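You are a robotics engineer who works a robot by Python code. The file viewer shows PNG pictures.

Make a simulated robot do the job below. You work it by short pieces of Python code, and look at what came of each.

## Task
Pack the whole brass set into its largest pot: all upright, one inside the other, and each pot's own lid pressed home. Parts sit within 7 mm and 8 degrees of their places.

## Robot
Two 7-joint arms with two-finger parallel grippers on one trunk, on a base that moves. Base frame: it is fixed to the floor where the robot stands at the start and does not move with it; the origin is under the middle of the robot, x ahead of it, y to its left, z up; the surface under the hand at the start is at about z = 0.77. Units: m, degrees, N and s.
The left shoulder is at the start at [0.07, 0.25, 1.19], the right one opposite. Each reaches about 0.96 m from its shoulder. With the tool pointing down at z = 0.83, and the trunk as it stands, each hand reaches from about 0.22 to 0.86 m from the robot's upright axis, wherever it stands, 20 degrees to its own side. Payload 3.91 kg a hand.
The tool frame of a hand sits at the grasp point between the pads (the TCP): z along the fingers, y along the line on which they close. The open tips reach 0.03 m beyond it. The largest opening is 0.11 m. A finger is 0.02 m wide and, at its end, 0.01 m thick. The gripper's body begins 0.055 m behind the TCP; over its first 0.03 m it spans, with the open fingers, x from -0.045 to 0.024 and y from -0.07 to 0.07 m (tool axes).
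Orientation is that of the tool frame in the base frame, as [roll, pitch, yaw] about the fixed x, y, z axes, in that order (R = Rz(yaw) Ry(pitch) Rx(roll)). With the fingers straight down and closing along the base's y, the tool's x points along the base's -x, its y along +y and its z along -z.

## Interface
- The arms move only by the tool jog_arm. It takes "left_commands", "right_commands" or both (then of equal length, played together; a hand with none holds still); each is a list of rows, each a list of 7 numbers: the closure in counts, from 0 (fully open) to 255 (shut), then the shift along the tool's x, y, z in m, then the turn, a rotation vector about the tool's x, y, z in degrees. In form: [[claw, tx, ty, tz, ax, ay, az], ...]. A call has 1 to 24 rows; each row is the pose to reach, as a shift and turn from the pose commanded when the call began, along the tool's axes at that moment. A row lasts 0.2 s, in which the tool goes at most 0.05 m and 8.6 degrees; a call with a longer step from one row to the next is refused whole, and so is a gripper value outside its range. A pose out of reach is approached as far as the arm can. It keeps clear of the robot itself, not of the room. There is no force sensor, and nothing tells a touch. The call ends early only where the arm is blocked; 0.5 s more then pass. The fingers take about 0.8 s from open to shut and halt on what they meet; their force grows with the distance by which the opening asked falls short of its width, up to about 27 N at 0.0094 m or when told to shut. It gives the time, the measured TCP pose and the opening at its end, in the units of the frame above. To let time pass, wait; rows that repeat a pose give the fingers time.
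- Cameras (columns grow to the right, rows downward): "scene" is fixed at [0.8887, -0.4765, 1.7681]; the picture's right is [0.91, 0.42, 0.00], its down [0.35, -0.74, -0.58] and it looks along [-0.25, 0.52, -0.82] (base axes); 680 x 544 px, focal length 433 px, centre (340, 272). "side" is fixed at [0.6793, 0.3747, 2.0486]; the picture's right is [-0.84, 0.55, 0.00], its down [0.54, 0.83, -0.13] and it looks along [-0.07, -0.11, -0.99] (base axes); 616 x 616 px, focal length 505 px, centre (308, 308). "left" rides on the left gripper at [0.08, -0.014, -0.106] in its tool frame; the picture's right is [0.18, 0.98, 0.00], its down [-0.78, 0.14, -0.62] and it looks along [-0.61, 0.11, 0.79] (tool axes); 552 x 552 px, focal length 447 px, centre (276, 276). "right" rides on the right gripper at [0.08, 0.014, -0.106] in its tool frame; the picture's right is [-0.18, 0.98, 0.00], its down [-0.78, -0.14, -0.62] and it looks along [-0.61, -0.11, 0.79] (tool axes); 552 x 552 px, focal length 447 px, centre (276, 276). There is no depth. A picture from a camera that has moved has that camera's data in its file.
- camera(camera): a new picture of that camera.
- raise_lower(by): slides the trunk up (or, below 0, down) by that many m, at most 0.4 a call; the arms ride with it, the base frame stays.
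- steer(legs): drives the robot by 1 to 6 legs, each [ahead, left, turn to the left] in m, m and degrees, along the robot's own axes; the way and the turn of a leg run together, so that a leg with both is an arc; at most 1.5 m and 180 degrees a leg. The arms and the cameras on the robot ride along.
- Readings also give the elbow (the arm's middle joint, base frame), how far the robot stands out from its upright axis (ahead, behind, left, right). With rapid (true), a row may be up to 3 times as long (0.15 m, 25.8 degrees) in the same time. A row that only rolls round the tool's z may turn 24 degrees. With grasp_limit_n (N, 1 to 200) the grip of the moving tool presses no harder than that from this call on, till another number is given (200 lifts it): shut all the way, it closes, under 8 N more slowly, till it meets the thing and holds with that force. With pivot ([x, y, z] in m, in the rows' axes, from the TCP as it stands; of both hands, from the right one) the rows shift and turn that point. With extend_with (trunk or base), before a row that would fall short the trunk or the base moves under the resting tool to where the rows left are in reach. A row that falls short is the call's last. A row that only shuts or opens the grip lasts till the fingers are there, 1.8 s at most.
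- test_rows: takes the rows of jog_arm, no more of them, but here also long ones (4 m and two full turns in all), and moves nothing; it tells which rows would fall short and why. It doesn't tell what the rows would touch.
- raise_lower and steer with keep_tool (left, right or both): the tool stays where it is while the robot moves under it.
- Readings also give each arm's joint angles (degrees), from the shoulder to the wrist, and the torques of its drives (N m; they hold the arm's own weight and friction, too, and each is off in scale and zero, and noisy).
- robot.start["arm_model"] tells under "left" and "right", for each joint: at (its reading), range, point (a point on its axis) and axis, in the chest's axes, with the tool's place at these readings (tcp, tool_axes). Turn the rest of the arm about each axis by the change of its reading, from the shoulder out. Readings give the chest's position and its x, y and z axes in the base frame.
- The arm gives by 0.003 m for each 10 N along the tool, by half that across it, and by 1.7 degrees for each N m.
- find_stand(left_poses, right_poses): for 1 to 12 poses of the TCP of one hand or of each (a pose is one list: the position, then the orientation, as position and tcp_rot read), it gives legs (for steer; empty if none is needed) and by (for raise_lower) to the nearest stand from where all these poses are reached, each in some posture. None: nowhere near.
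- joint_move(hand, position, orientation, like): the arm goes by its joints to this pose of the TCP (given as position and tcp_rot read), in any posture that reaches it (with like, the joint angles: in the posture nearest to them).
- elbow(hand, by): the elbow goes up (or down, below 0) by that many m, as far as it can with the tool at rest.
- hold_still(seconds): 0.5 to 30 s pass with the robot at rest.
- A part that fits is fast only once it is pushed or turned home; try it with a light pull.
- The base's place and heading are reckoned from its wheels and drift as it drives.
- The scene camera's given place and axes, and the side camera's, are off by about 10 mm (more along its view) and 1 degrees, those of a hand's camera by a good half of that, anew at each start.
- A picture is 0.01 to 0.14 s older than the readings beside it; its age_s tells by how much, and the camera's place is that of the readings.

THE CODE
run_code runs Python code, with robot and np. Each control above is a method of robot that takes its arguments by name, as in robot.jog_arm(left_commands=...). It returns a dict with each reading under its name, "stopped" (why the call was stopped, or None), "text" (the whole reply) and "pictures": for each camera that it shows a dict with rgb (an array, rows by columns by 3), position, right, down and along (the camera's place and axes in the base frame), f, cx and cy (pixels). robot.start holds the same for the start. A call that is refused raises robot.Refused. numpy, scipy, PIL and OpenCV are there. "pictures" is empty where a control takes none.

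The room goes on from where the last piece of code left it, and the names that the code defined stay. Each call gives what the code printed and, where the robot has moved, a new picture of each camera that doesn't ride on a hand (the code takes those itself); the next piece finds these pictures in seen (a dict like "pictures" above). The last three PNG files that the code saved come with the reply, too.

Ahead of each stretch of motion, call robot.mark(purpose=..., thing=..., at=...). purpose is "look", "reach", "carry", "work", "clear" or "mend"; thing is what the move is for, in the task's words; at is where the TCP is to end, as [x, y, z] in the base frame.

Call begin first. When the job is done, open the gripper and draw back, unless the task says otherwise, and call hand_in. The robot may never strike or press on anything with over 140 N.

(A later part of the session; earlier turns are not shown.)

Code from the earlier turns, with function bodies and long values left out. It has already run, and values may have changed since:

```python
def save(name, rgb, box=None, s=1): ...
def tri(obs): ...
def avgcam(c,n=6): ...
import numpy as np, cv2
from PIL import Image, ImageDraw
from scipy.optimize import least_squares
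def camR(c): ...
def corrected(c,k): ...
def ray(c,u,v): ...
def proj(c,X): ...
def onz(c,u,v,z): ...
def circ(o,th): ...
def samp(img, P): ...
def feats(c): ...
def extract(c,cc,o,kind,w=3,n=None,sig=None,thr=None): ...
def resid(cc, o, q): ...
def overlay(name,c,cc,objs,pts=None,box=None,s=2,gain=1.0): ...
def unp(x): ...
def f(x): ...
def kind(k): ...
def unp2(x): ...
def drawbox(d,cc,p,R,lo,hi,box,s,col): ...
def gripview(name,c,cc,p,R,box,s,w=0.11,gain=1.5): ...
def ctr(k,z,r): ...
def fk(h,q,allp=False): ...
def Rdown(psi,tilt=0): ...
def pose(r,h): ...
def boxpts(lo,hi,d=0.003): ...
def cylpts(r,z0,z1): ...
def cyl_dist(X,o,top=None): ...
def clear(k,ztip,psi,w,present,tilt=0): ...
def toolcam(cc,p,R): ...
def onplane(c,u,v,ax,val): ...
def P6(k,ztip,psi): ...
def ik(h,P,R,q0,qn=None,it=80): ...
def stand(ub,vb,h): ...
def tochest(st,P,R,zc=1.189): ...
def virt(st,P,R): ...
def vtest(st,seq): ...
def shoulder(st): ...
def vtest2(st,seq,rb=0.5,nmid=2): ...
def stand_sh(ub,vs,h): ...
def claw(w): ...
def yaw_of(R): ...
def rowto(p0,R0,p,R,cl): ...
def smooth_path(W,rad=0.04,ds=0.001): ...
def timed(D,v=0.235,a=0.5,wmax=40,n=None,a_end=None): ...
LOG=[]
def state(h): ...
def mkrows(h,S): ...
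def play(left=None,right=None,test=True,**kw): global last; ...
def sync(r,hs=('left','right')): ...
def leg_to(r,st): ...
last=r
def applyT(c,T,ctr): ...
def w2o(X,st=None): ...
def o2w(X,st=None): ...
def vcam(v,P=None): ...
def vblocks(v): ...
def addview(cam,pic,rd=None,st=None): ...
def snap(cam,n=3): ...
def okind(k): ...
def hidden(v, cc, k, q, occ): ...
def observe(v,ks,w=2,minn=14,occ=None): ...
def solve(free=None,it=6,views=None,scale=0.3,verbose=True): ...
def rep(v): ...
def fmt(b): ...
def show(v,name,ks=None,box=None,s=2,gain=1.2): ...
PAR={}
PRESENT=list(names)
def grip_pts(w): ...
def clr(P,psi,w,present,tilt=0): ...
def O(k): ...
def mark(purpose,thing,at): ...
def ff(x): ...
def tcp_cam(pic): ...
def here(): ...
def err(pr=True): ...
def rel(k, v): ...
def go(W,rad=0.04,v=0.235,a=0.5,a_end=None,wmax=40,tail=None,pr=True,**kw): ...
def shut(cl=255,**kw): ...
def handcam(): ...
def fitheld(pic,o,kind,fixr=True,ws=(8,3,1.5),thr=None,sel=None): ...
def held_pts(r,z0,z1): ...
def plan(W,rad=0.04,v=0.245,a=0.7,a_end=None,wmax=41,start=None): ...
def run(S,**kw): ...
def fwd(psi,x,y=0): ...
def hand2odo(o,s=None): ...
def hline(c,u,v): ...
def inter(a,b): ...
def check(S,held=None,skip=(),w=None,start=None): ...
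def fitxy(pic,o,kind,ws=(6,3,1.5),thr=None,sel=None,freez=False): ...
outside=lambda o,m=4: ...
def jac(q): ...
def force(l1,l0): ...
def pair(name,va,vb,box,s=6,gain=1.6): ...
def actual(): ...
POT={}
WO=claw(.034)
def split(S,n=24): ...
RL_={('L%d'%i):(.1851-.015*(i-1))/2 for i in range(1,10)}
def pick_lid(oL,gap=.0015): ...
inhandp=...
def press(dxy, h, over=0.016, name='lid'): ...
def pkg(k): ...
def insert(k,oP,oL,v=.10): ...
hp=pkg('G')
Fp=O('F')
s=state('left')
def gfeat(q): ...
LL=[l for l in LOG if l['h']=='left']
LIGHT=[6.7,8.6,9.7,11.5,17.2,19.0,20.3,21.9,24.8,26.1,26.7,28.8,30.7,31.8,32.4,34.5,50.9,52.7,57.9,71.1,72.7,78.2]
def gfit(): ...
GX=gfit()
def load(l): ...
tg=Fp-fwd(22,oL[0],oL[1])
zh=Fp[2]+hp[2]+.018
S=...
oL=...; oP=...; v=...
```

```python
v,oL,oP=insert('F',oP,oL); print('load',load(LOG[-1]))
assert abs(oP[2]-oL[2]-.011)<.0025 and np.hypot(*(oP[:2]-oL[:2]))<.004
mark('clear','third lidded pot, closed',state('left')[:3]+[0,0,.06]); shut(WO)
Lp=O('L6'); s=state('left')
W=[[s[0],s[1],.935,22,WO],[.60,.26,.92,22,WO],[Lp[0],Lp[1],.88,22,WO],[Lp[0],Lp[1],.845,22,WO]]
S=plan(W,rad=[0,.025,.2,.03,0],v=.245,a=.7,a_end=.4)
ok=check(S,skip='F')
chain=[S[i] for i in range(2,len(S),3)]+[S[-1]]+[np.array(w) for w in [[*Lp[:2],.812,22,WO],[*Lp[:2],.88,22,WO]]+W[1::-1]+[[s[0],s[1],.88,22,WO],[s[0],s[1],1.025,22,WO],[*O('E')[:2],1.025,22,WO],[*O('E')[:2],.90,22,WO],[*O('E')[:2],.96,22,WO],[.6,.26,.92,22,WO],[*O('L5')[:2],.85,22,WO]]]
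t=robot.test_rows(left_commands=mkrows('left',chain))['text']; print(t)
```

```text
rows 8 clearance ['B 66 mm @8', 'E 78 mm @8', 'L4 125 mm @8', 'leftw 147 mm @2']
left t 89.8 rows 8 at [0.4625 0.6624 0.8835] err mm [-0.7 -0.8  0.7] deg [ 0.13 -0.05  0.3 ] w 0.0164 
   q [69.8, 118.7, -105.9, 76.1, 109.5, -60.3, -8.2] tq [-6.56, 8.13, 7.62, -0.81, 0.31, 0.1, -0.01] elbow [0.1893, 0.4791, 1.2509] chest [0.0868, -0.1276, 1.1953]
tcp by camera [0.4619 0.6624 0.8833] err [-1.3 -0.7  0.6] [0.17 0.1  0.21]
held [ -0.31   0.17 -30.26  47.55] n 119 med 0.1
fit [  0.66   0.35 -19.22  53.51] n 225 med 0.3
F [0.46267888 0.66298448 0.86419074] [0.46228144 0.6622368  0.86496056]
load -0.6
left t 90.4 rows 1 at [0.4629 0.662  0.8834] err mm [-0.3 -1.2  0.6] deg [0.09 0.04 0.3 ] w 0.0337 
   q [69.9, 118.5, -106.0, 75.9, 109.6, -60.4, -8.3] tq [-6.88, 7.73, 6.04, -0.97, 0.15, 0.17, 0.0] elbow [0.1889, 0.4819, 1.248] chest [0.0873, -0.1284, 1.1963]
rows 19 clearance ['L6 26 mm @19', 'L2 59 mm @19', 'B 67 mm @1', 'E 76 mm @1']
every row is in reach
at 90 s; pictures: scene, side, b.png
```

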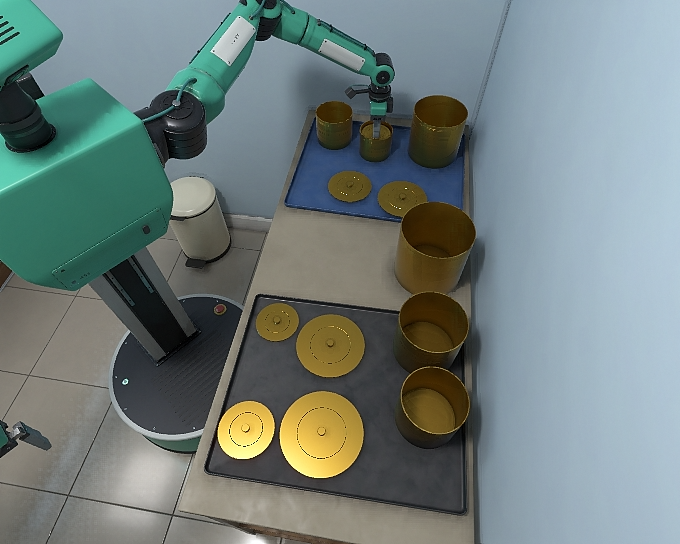

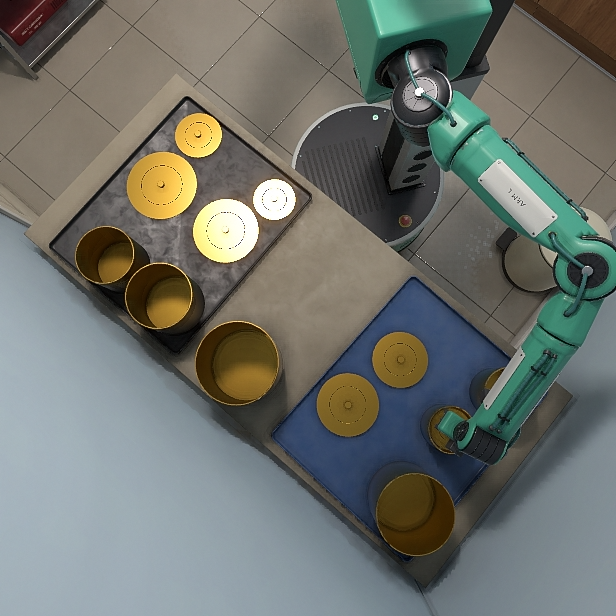

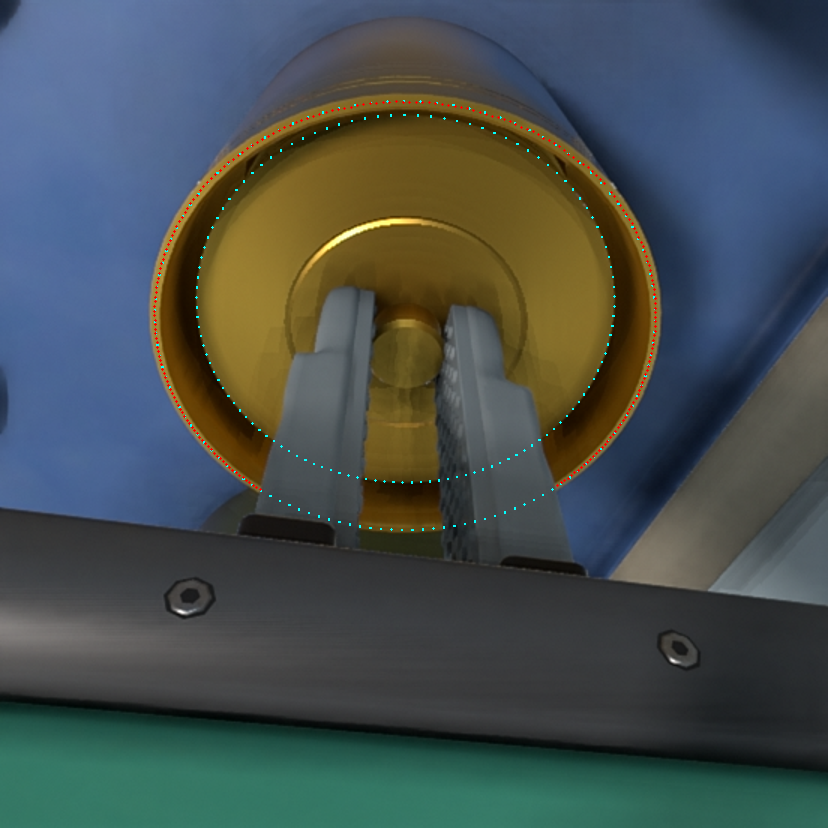

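```python
def fitfixed(vs,o,kind,freez=False,ws=(2.5,1.5),thr=None,pr=True,sel=None):
    o=np.array(o,float)
    for w in ws:
        Q=[]
        for x in vs:
            q=extract(x['pic'],vcam(x),o,kind,w=w,thr=thr,n=200)
            if sel is not None and len(q): q=q[sel(x,q)]
            if len(q)>8: Q.append((vcam(x),q))
        f=lambda x: np.concatenate([resid(c,np.r_[x,o[len(x):]],q) for c,q in Q])
        s=least_squares(f,o[:3] if freez else o[:2],loss='cauchy',f_scale=.25,x_scale=.001)
        o=np.r_[s.x,o[len(s.x):]]
    if pr: print('fixed fit odo',w2o(o).round(4),'n',[len(q) for c,q in Q],'med',np.median(np.abs(s.fun)).round(2))
    return o,[q for c,q in Q]
mark('reach','lid of the fourth lidded pot',Lp+[0,0,.031]); e=run(S)
fx=[snap('side'),snap('scene')]; Fw,_=fitfixed(fx,PAR['F'],'rim'); print('F by hand',POT['F'])
v=snap('left'); o0=inhandp(Lp,RL_['L6']); print(o0)
oL,q=fitheld(v['pic'],o0,'lid',ws=(10,3,1.5))
assert len(q)>80 and np.linalg.norm(oL[:3]-o0[:3])<.004
v,oL,q=pick_lid(oL,.002); PRESENT.remove('L6')
assert .012<last['left_width']<.019
s=state('left'); tg=POT['F']-fwd(22,oL[0],oL[1])+[0,0,-oL[2]]
mark('carry','lid of the fourth lidded pot',tg+[0,0,.003])
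W=[[s[0],s[1],.875,22,255],[.60,.26,.93,22,255],[tg[0],tg[1],.95,22,255],[tg[0],tg[1],tg[2]+.033,22,255]]
S=plan(W,rad=[0,.03,.2,.018,0],v=.245,a=.6,a_end=.3)
if check(S,held=(.056,.031,.04),w=.016,skip=('L2',))>.012:
    e=run(S)
    v=snap('left'); oL,q=fitheld(v['pic'],oL,'lid',ws=(3,2,1.5))
    o0=inhandp(POT['F'],PAR['F'][3]); print(o0)
    oP,q=fitxy(v['pic'],o0,'rim',ws=(6,3,1.5),sel=outside(oL,6))
    overlay('a.png',v['pic'],handcam(),{'':oL,' ':oP},[q],box=(100,0,450,330),s=3,gain=1.5)
    fx=[snap('side'),snap('scene')]
    Lw0=np.r_[o2w(actual()+fwd(22,oL[0],oL[1])+[0,0,oL[2]]),PAR['L6'][3]]; print('lid by hand',w2o(Lw0))
    Lw,Q=fitfixed(fx,Lw0,'lid'); fitfixed(fx,Lw,'lid',freez=True)
    print('pot-lid by fixed',(w2o(Fw)-w2o(Lw))[:2]*1000,'by hand camera',fwd(22,*(oP[:2]-oL[:2]))[:2]*1000)
    overlay('b.png',fx[0]['pic'],vcam(fx[0]),{'':Lw,' ':Fw},Q[:1],box=(405,385,505,485),s=9,gain=1.5)
```

```text
left t 95.3 rows 19 at [ 0.4988 -0.0594  0.8435] err mm [-0.4 -0.5 -1.5] deg [0.09 0.04 0.3 ] w 0.0338 
   q [55.7, 53.4, -83.5, 133.7, 60.7, -88.7, 120.4] tq [14.05, 5.13, 5.98, 5.57, 0.1, 0.07, -0.08] elbow [0.5295, 0.3115, 1.0555] chest [0.0885, -0.1291, 1.1959]
tcp by camera [ 0.4989 -0.059   0.8442] err [-0.2 -0.1 -0.8] [0.16 0.03 0.04]
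fixed fit odo [0.4623 0.6623 0.865 ] n [191, 120] med 0.11
F by hand [0.46267888 0.66298448 0.86419074]
[ 0.00040155  0.00018128 -0.06314844  0.05505   ]
held [  0.6   -0.84 -63.59  55.05] n 168 med 0.1
left t 97.6 rows 6 at [ 0.5014 -0.0595  0.8127] err mm [ 1.4 -0.1 -0.7] deg [0.19 0.08 0.3 ] w 0.0161 
   q [52.9, 52.5, -85.0, 130.5, 57.0, -86.0, 119.1] tq [14.43, 4.66, 6.42, 6.35, 0.21, -0.09, -0.04] elbow [0.5264, 0.3055, 1.038] chest [0.0885, -0.1291, 1.1959]
tcp by camera [ 0.5012 -0.0599  0.8137] err [ 1.2 -0.5  0.3] [0.15 0.04 0.29]
held [ -1.39   0.07 -31.29  55.05] n 166 med 0.11
rows 20 clearance ['F 24 mm @20', 'E 41 mm @20', 'B 55 mm @20', 'A 70 mm @9']
left t 102.1 rows 20 at [0.4662 0.6633 0.9284] err mm [ 2.2 -0.1 -0.1] deg [0.15 0.17 0.2 ] w 0.0161 
   q [66.9, 120.8, -98.6, 77.3, 109.1, -65.4, -7.7] tq [-6.56, 10.97, 7.29, -1.72, 0.12, 0.0, -0.03] elbow [0.1807, 0.4763, 1.2665] chest [0.0878, -0.1276, 1.196]
tcp by camera [0.4667 0.6629 0.9272] err [ 2.7 -0.6 -1.3] [0.16 0.08 0.11]
held [ -1.4    0.09 -31.36  55.05] n 160 med 0.12
[-0.0035296   0.00131773 -0.063617    0.05350537]
fit [ -3.97   1.1  -63.62  53.51] n 78 med 0.2
lid by hand [0.46511071 0.6626445  0.89644452]
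fixed fit odo [0.4654 0.6628 0.8964] n [131, 127] med 0.11
fixed fit odo [0.4653 0.663  0.8958] n [131, 128] med 0.1
pot-lid by fixed [-3.09087866 -0.48474057] by hand camera [-2.75790283 -0.02705909]
at 102 s; pictures: scene, side, a.png, b.png
```

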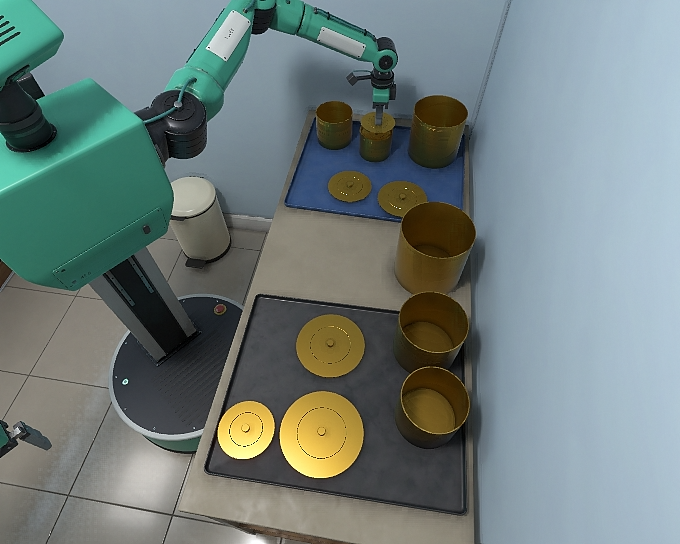

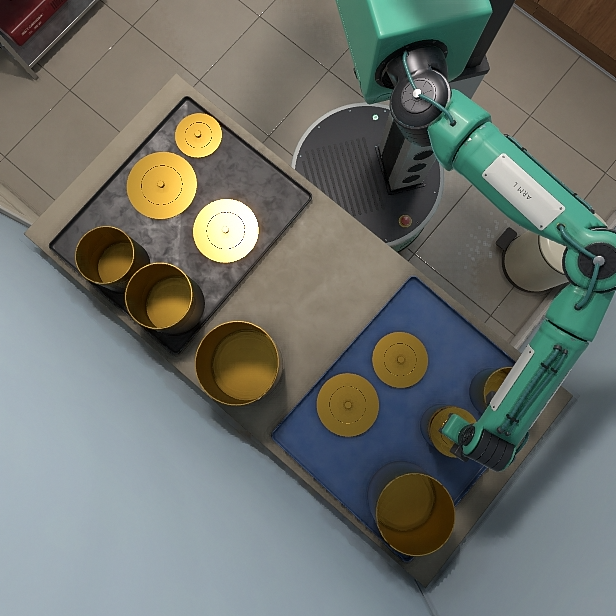

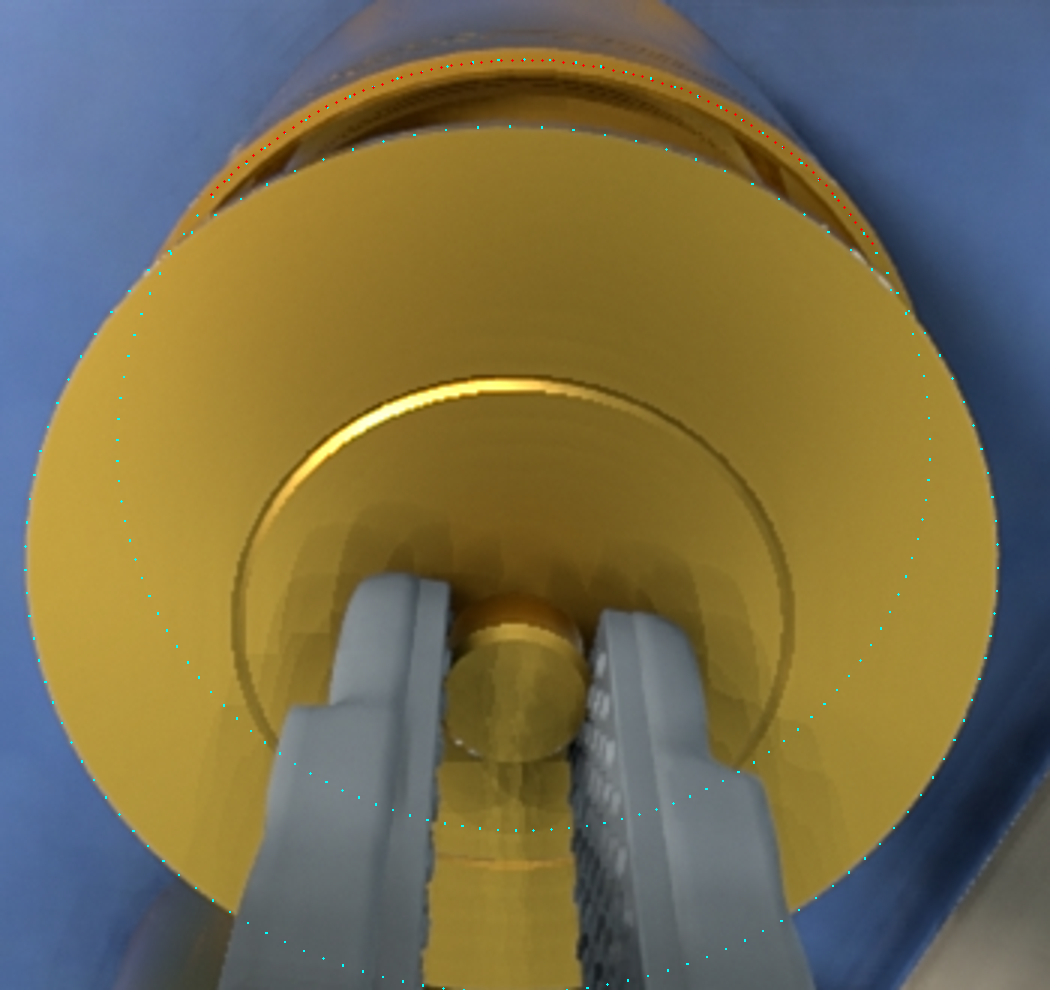

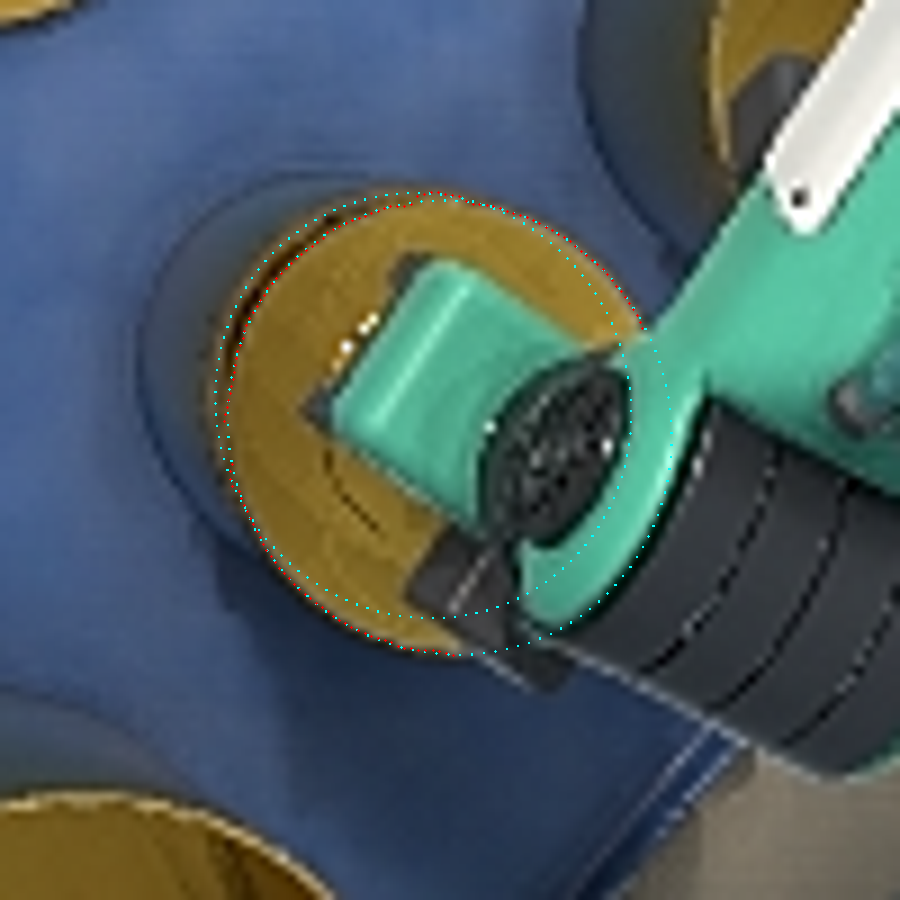

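```python
def lidoffset(Pw,k,oL,show_=True):
    fx=[snap('side'),snap('scene')]; s=state('left')
    Lw0=np.r_[o2w(actual()+fwd(s[3],oL[0],oL[1])+[0,0,oL[2]]),PAR[k][3]]
    Lw,Q=fitfixed(fx,Lw0,'lid',freez=False); L2_,_=fitfixed(fx,Lw,'lid',freez=True)
    d=(w2o(Pw)-w2o(Lw)); print('pot-lid mm: by fixed',(d*1000).round(1),'free z',((w2o(Pw)-w2o(L2_))*1000).round(1),'by readings',((w2o(Pw)-w2o(Lw0))*1000).round(1))
    if show_:
        ims=[]
        for x,q in zip(fx,Q):
            c=proj(vcam(x),Lw[:3])[0]; b=(int(c[0]-55),int(c[1]-55),int(c[0]+55),int(c[1]+55))
            overlay('tmp_.jpg',x['pic'],vcam(x),{'':Lw,' ':Pw},[q],box=b,s=6,gain=1.5); ims.append(Image.open('tmp_.jpg').copy())
        o=Image.new('RGB',(660*len(ims),660)); [o.paste(i,(660*j,0)) for j,i in enumerate(ims)]; o.save('b.png')
    return d,w2o(Pw)-w2o(L2_)
s=state('left'); d=np.array([-.0005,0,0]); h=-oP[2]-.033
S=np.array([[*(s[:3]+d+[0,0,-z]),22,255] for z in np.array([.35,.75,.95,1.0])*(h-.010)])
run(S)
v=snap('left'); oL,q=fitheld(v['pic'],oL,'lid',ws=(3,2,1.5))
d,d2=lidoffset(Fw,'L6',oL)
overlay('a.png',v['pic'],handcam(),{},box=(100,0,450,200),s=3,gain=1.5)
```

```text
left t 103.6 rows 4 at [0.4646 0.6631 0.9081] err mm [ 1.1 -0.3  0.2] deg [0.15 0.17 0.2 ] w 0.0161 
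   q [67.8, 119.9, -101.7, 76.9, 109.4, -63.0, -8.0] tq [-6.89, 10.29, 7.76, -1.95, 0.15, 0.0, -0.08] elbow [0.1843, 0.4764, 1.2617] chest [0.0878, -0.1275, 1.196]
tcp by camera [0.4655 0.6628 0.9081] err [ 2.  -0.7  0.2] [0.14 0.17 0.13]
held [ -1.36   0.11 -31.38  55.05] n 165 med 0.19
fixed fit odo [0.4634 0.6621 0.8767] n [136, 160] med 0.1
fixed fit odo [0.4632 0.6625 0.8756] n [136, 160] med 0.1
pot-lid mm: by fixed [ -1.    0.2 -11.8] free z [ -0.9  -0.2 -10.7] by readings [ -1.4  -0.2 -11.8]
at 104 s; pictures: scene, side, b.png, a.png
```

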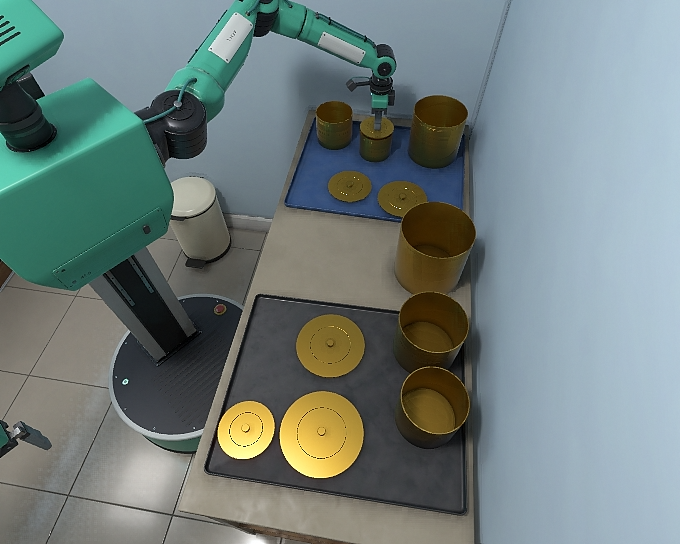

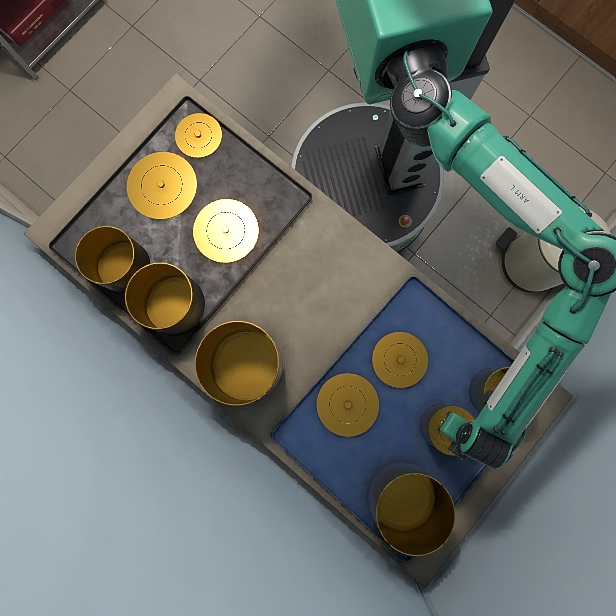

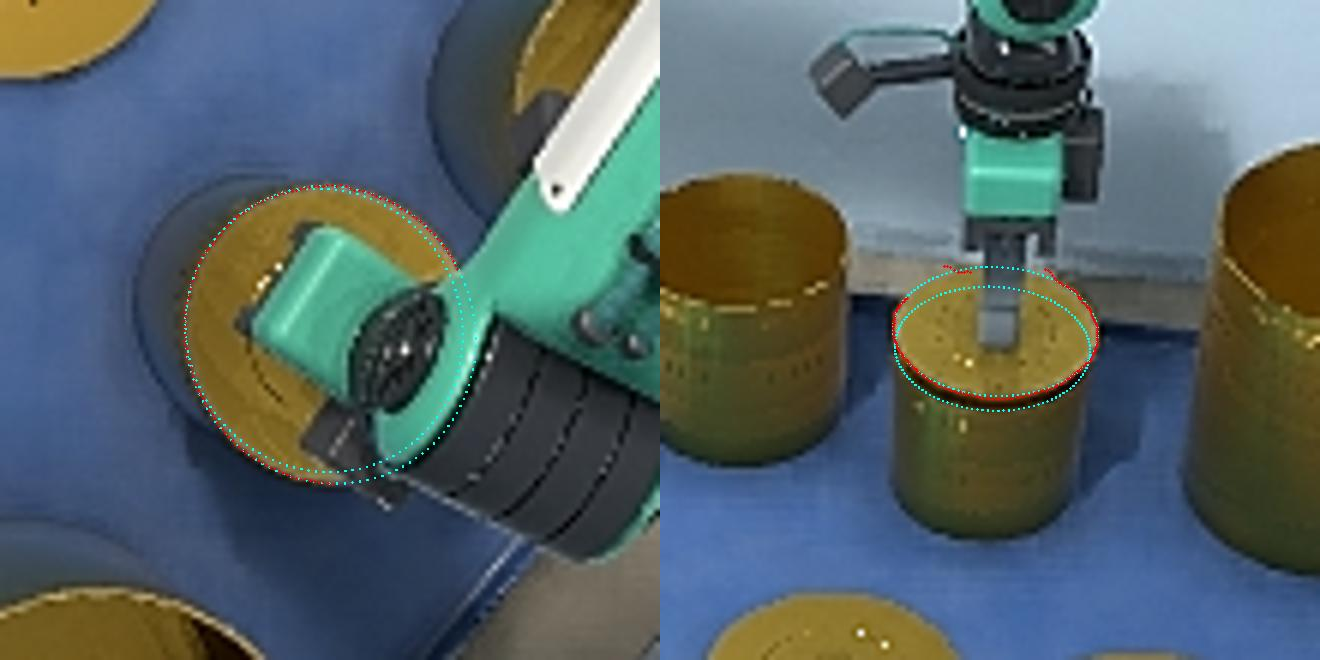

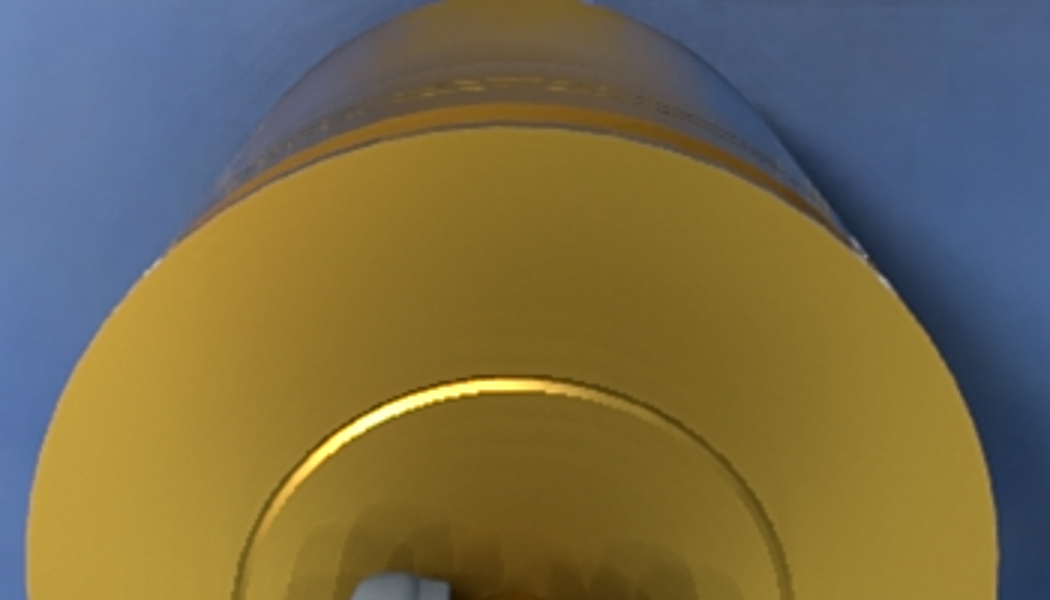

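```python
s=state('left'); d=np.array([-.0008,0,0]); base=s[:3]+d
mark('work','lid of the fourth lidded pot',base+[0,0,-.0097])
run(np.array([[*(base+[0,0,-z]),22,255] for z in (.003,.006,.010,.014,.0165)]))
def probe():
    v=snap('left'); o,q=fitheld(v['pic'],oL,'lid',ws=(4,2,1.5)); print('   load',load(LOG[-1]),'plate',round(o[2]*1000,2),'lid top over rim',round((actual()[2]+o[2]-POT['F'][2])*1000,1)); return v,o
v1,o=probe(); z=.0165
while o[2]<-.0305 and z<.024:
    z+=.0018; run(np.array([[*(base+[0,0,-z]),22,255]])); v,o=probe()
if z<.0245:
    run(np.array([[*(base+[0,0,-(z+.026)/2]),22,255],[*(base+[0,0,-.026]),22,255]])); v,o=probe()
oL=o
pair('a.png',v1,v,(195,0,355,260),4)
```

```text
left t 104.8 rows 5 at [0.4626 0.6617 0.9003] err mm [-0.1 -1.7  8.9] deg [ 0.17 -0.15  0.3 ] w 0.0161 
   q [69.8, 119.4, -103.8, 76.2, 108.8, -62.4, -8.1] tq [-7.09, 5.6, 1.88, -0.23, 0.15, -0.26, -0.07] elbow [0.1836, 0.4811, 1.2514] chest [0.0866, -0.1294, 1.1966]
tcp by camera [0.4641 0.6616 0.9003] err [ 1.4 -1.9  9. ] [ 0.21 -0.13  0.19]
held [ -1.39   0.11 -31.4   55.05] n 166 med 0.15
   load -16.6 plate -31.4 lid top over rim 4.7
left t 105.3 rows 1 at [0.4627 0.6626 0.8998] err mm [ 0.  -0.8 10.2] deg [ 0.21 -0.24  0.4 ] w 0.0161 
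   q [69.9, 119.3, -103.9, 76.2, 108.8, -62.2, -7.9] tq [-7.08, 4.24, 0.96, 0.78, 0.27, -0.22, -0.11] elbow [0.183, 0.4804, 1.2538] chest [0.0862, -0.1295, 1.1964]
tcp by camera [0.4643 0.6628 0.899 ] err [ 1.6 -0.6  9.4] [ 0.23 -0.17  0.45]
held [ -1.33   0.13 -30.45  55.05] n 165 med 0.19
   load -21.0 plate -30.45 lid top over rim 4.8
left t 106.0 rows 2 at [0.4626 0.6624 0.8997] err mm [-0.1 -1.  17.8] deg [ 0.41 -0.48  0.5 ] w 0.0161 
   q [70.1, 119.1, -104.3, 75.8, 108.9, -61.9, -8.1] tq [-7.66, 0.24, -4.37, 3.59, 0.56, -0.57, -0.05] elbow [0.1864, 0.4787, 1.2499] chest [0.0856, -0.1328, 1.1949]
tcp by camera [0.4638 0.6613 0.8981] err [ 1.1 -2.1 16.2] [ 0.47 -0.37  0.35]
held [ -1.29   0.12 -30.39  55.05] n 165 med 0.27
   load -39.5 plate -30.39 lid top over rim 4.3
at 106 s; pictures: scene, side, a.png
```

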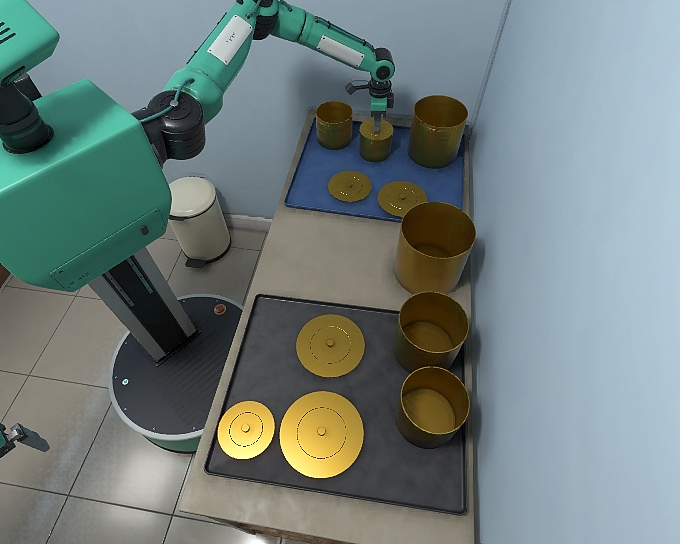

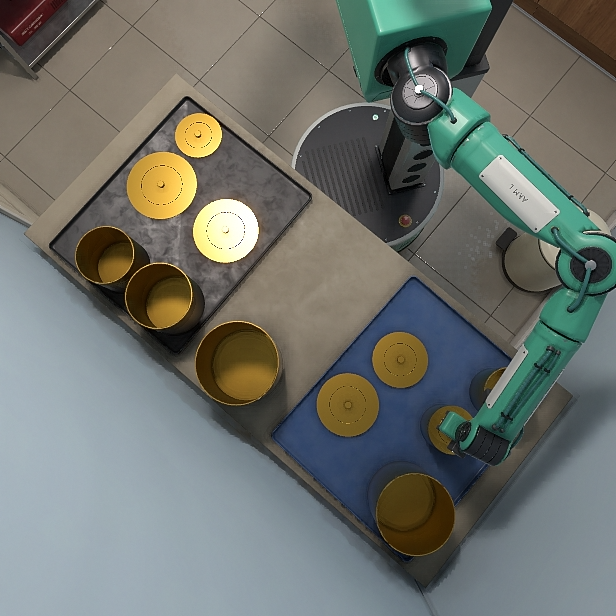

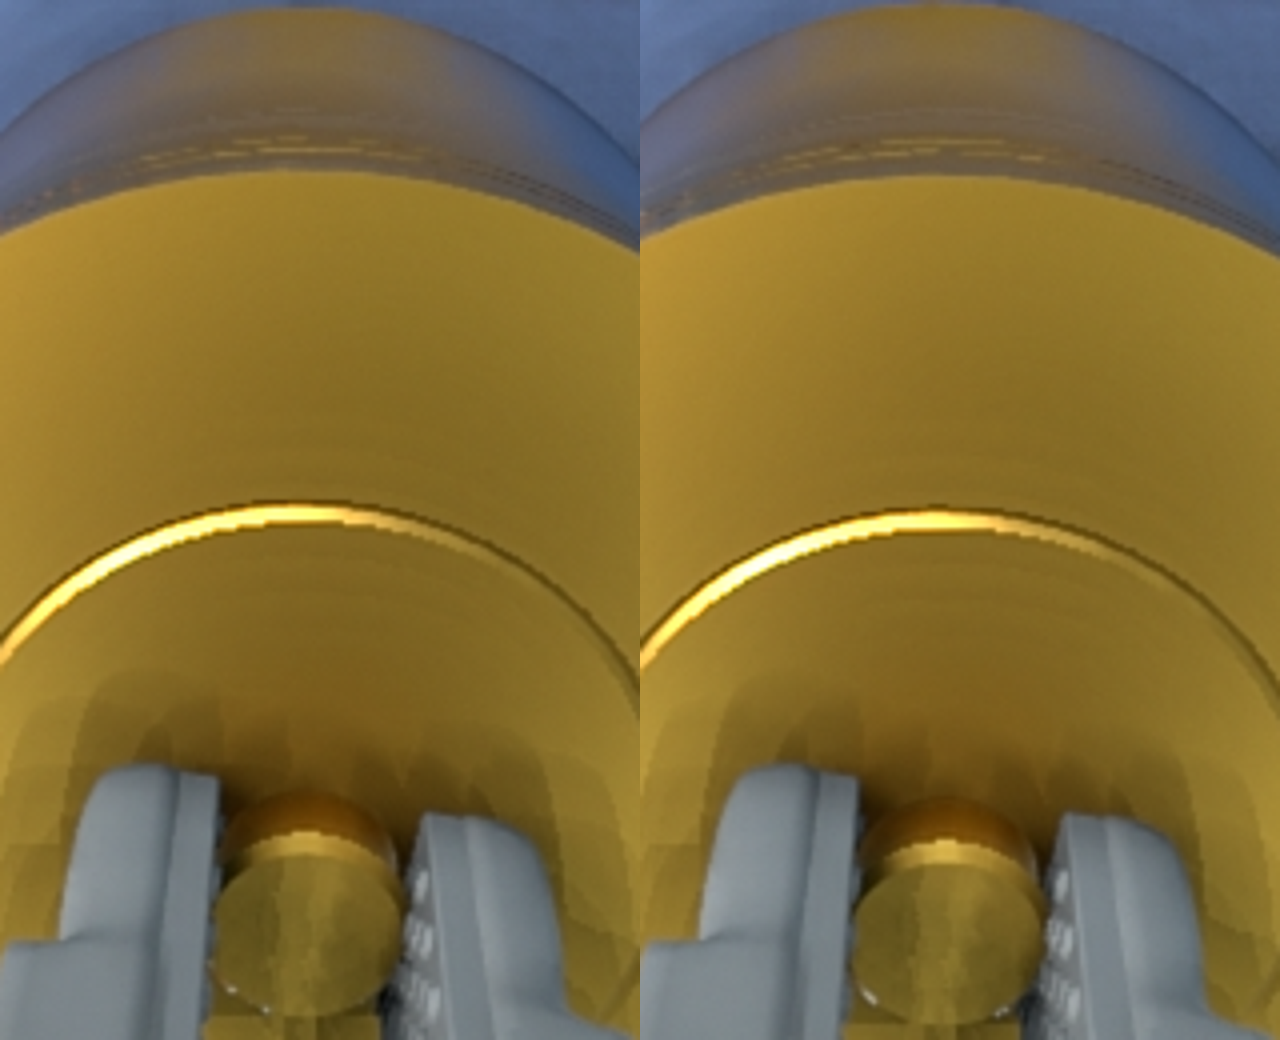

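```python
hp=pkg('F'); PRESENT.remove('F'); Ep=O('E'); s=state('left'); tg=Ep-fwd(22,oL[0],oL[1]); zh=Ep[2]+hp[2]+.018
mark('carry','fourth lidded pot, closed',[tg[0],tg[1],Ep[2]+.019])
S=plan([[s[0],s[1],zh+.008,22,255],[tg[0],tg[1],zh+.002,22,255]],rad=[0,.035,0],v=.17,a=.25,a_end=.25)
if check(S,held=hp,w=.016)>.012:
    e=run(S)
    v=snap('left'); oL,q=fitheld(v['pic'],oL,'lid',ws=(3,2,1.5))
    o0=inhandp(Ep,PAR['E'][3]); print(o0)
    overlay('a.png',v['pic'],handcam(),{'':oL,' ':o0},box=(100,0,450,330),s=3,gain=1.5)
    print('load',load(LOG[-1]))
    d,d2=lidoffset(PAR['E'],'L6',oL)
```

```text
rows 12 clearance ['E 20 mm @12', 'B 57 mm @1', 'L4 67 mm @2', 'leftw 99 mm @12']
left t 108.9 rows 12 at [0.3067 0.6664 1.0232] err mm [ 0.2 -0.1 -0.8] deg [0.15 0.17 0.3 ] w 0.0161 
   q [68.3, 143.0, -93.8, 87.6, 108.4, -74.2, -17.7] tq [-15.23, 9.52, 10.46, -2.96, 0.16, -0.03, -0.11] elbow [0.0449, 0.4217, 1.3099] chest [0.0861, -0.1278, 1.1951]
tcp by camera [0.3078 0.6649 1.0215] err [ 1.3 -1.6 -2.5] [0.04 0.21 0.15]
held [ -1.29   0.15 -30.3   55.05] n 127 med 0.09
[-0.00170237  0.00116541 -0.14058534  0.06091483]
load 6.8
fixed fit odo [0.3053 0.6653 0.992 ] n [100, 125] med 0.11
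fixed fit odo [0.3052 0.6655 0.9915] n [100, 125] med 0.1
pot-lid mm: by fixed [-1.000e-01  8.000e-01 -1.103e+02] free z [   0.     0.6 -109.8] by readings [  -0.8    0.8 -110.3]
at 109 s; pictures: scene, side, a.png, b.png
```

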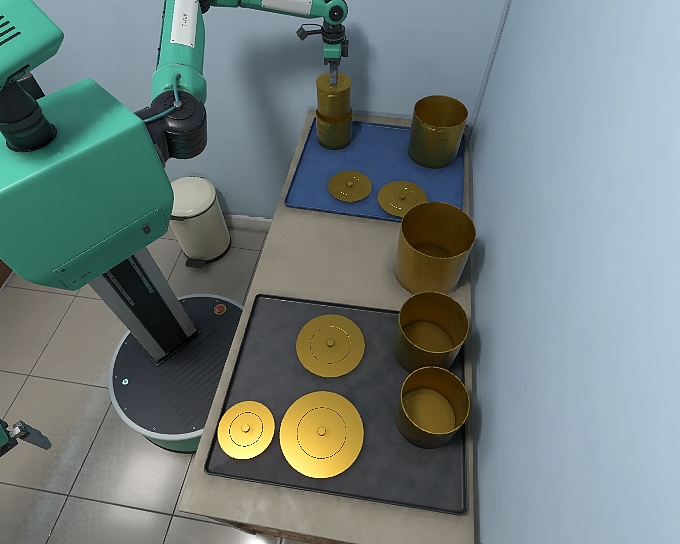

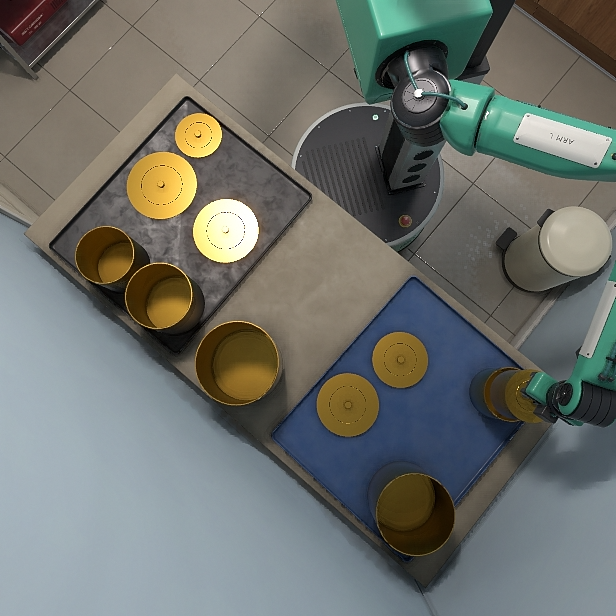

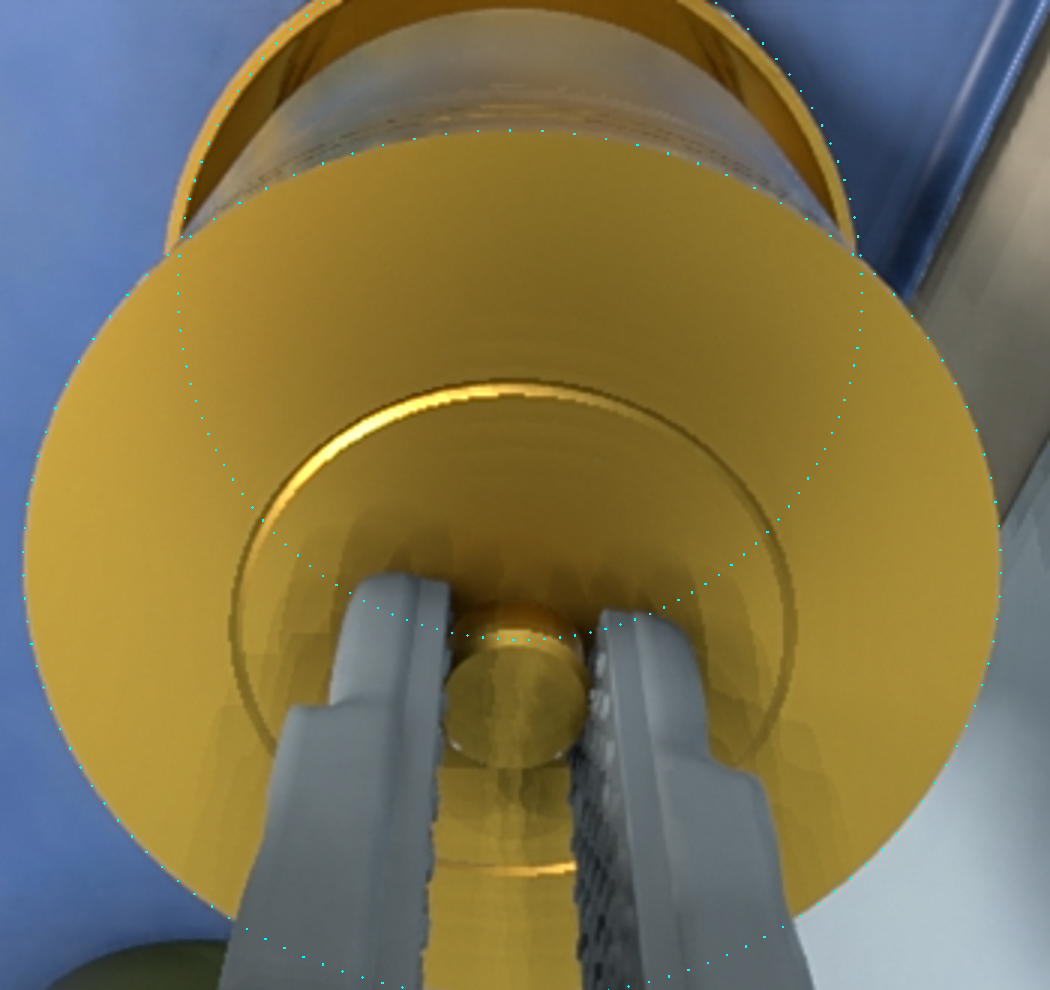

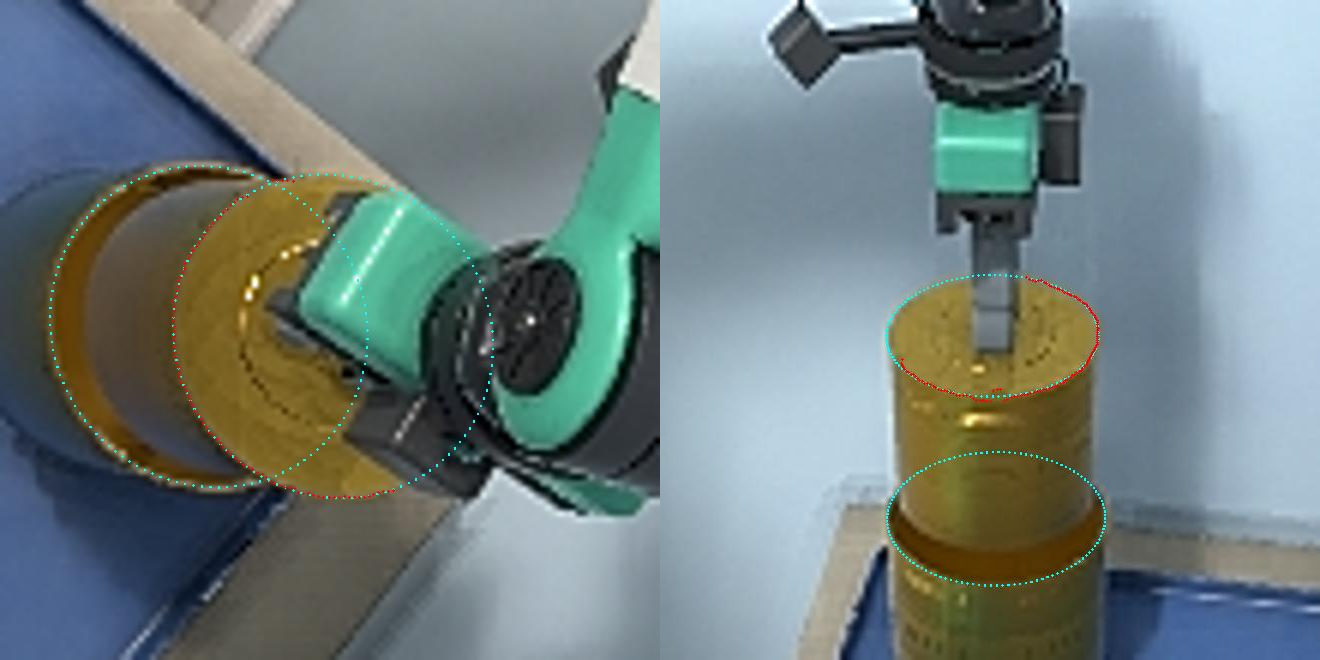

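```python
oP,q=fitxy(v['pic'],o0,'rim',ws=(6,3,1.5),sel=outside(oL,6))
oP[:2]=(oP[:2]+o0[:2])/2
v,oL,oP=insert('E',oP,oL); print('load',load(LOG[-1]))
assert abs(oP[2]-oL[2]-.011)<.0025 and np.hypot(*(oP[:2]-oL[:2]))<.004
mark('clear','fourth lidded pot, closed',state('left')[:3]+[0,0,.06]); shut(WO)
v=snap('left'); overlay('a.png',v['pic'],handcam(),{},s=2,gain=1.5)
```

```text
fit [  -0.6    -0.19 -140.59   60.91] n 67 med 0.09
rows 9 clearance ['leftw 99 mm @1', 'L4 180 mm @9', 'B 212 mm @9', 'L3 283 mm @9']
left t 110.9 rows 9 at [0.3061 0.6666 0.902 ] err mm [-0.8  0.2  2.4] deg [0.15 0.17 0.3 ] w 0.0161 
   q [76.7, 138.0, -109.2, 85.4, 103.3, -63.2, -16.5] tq [-13.82, 4.2, 7.79, -0.7, 0.37, -0.21, -0.1] elbow [0.0571, 0.4417, 1.2542] chest [0.0857, -0.1291, 1.1959]
tcp by camera [0.306  0.6654 0.9022] err [-0.9 -1.   2.6] [0.19 0.22 0.2 ]
held [ -1.26   0.14 -30.34  55.05] n 137 med 0.1
fit [ -0.27  -0.08 -18.92  60.91] n 229 med 0.14
E [0.30582568 0.66584386 0.88317059] [0.30524604 0.66609325 0.88175131]
load -1.5
left t 111.5 rows 1 at [0.3057 0.6666 0.9019] err mm [-1.2  0.2  2.3] deg [-0.04  0.09  0.2 ] w 0.0337 
   q [76.8, 138.0, -109.2, 85.3, 103.3, -63.2, -16.5] tq [-14.06, 4.11, 6.72, 0.53, 0.36, -0.12, -0.06] elbow [0.0571, 0.4417, 1.2542] chest [0.0856, -0.1295, 1.1958]
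at 112 s; pictures: scene, side, b.png, a.png
```

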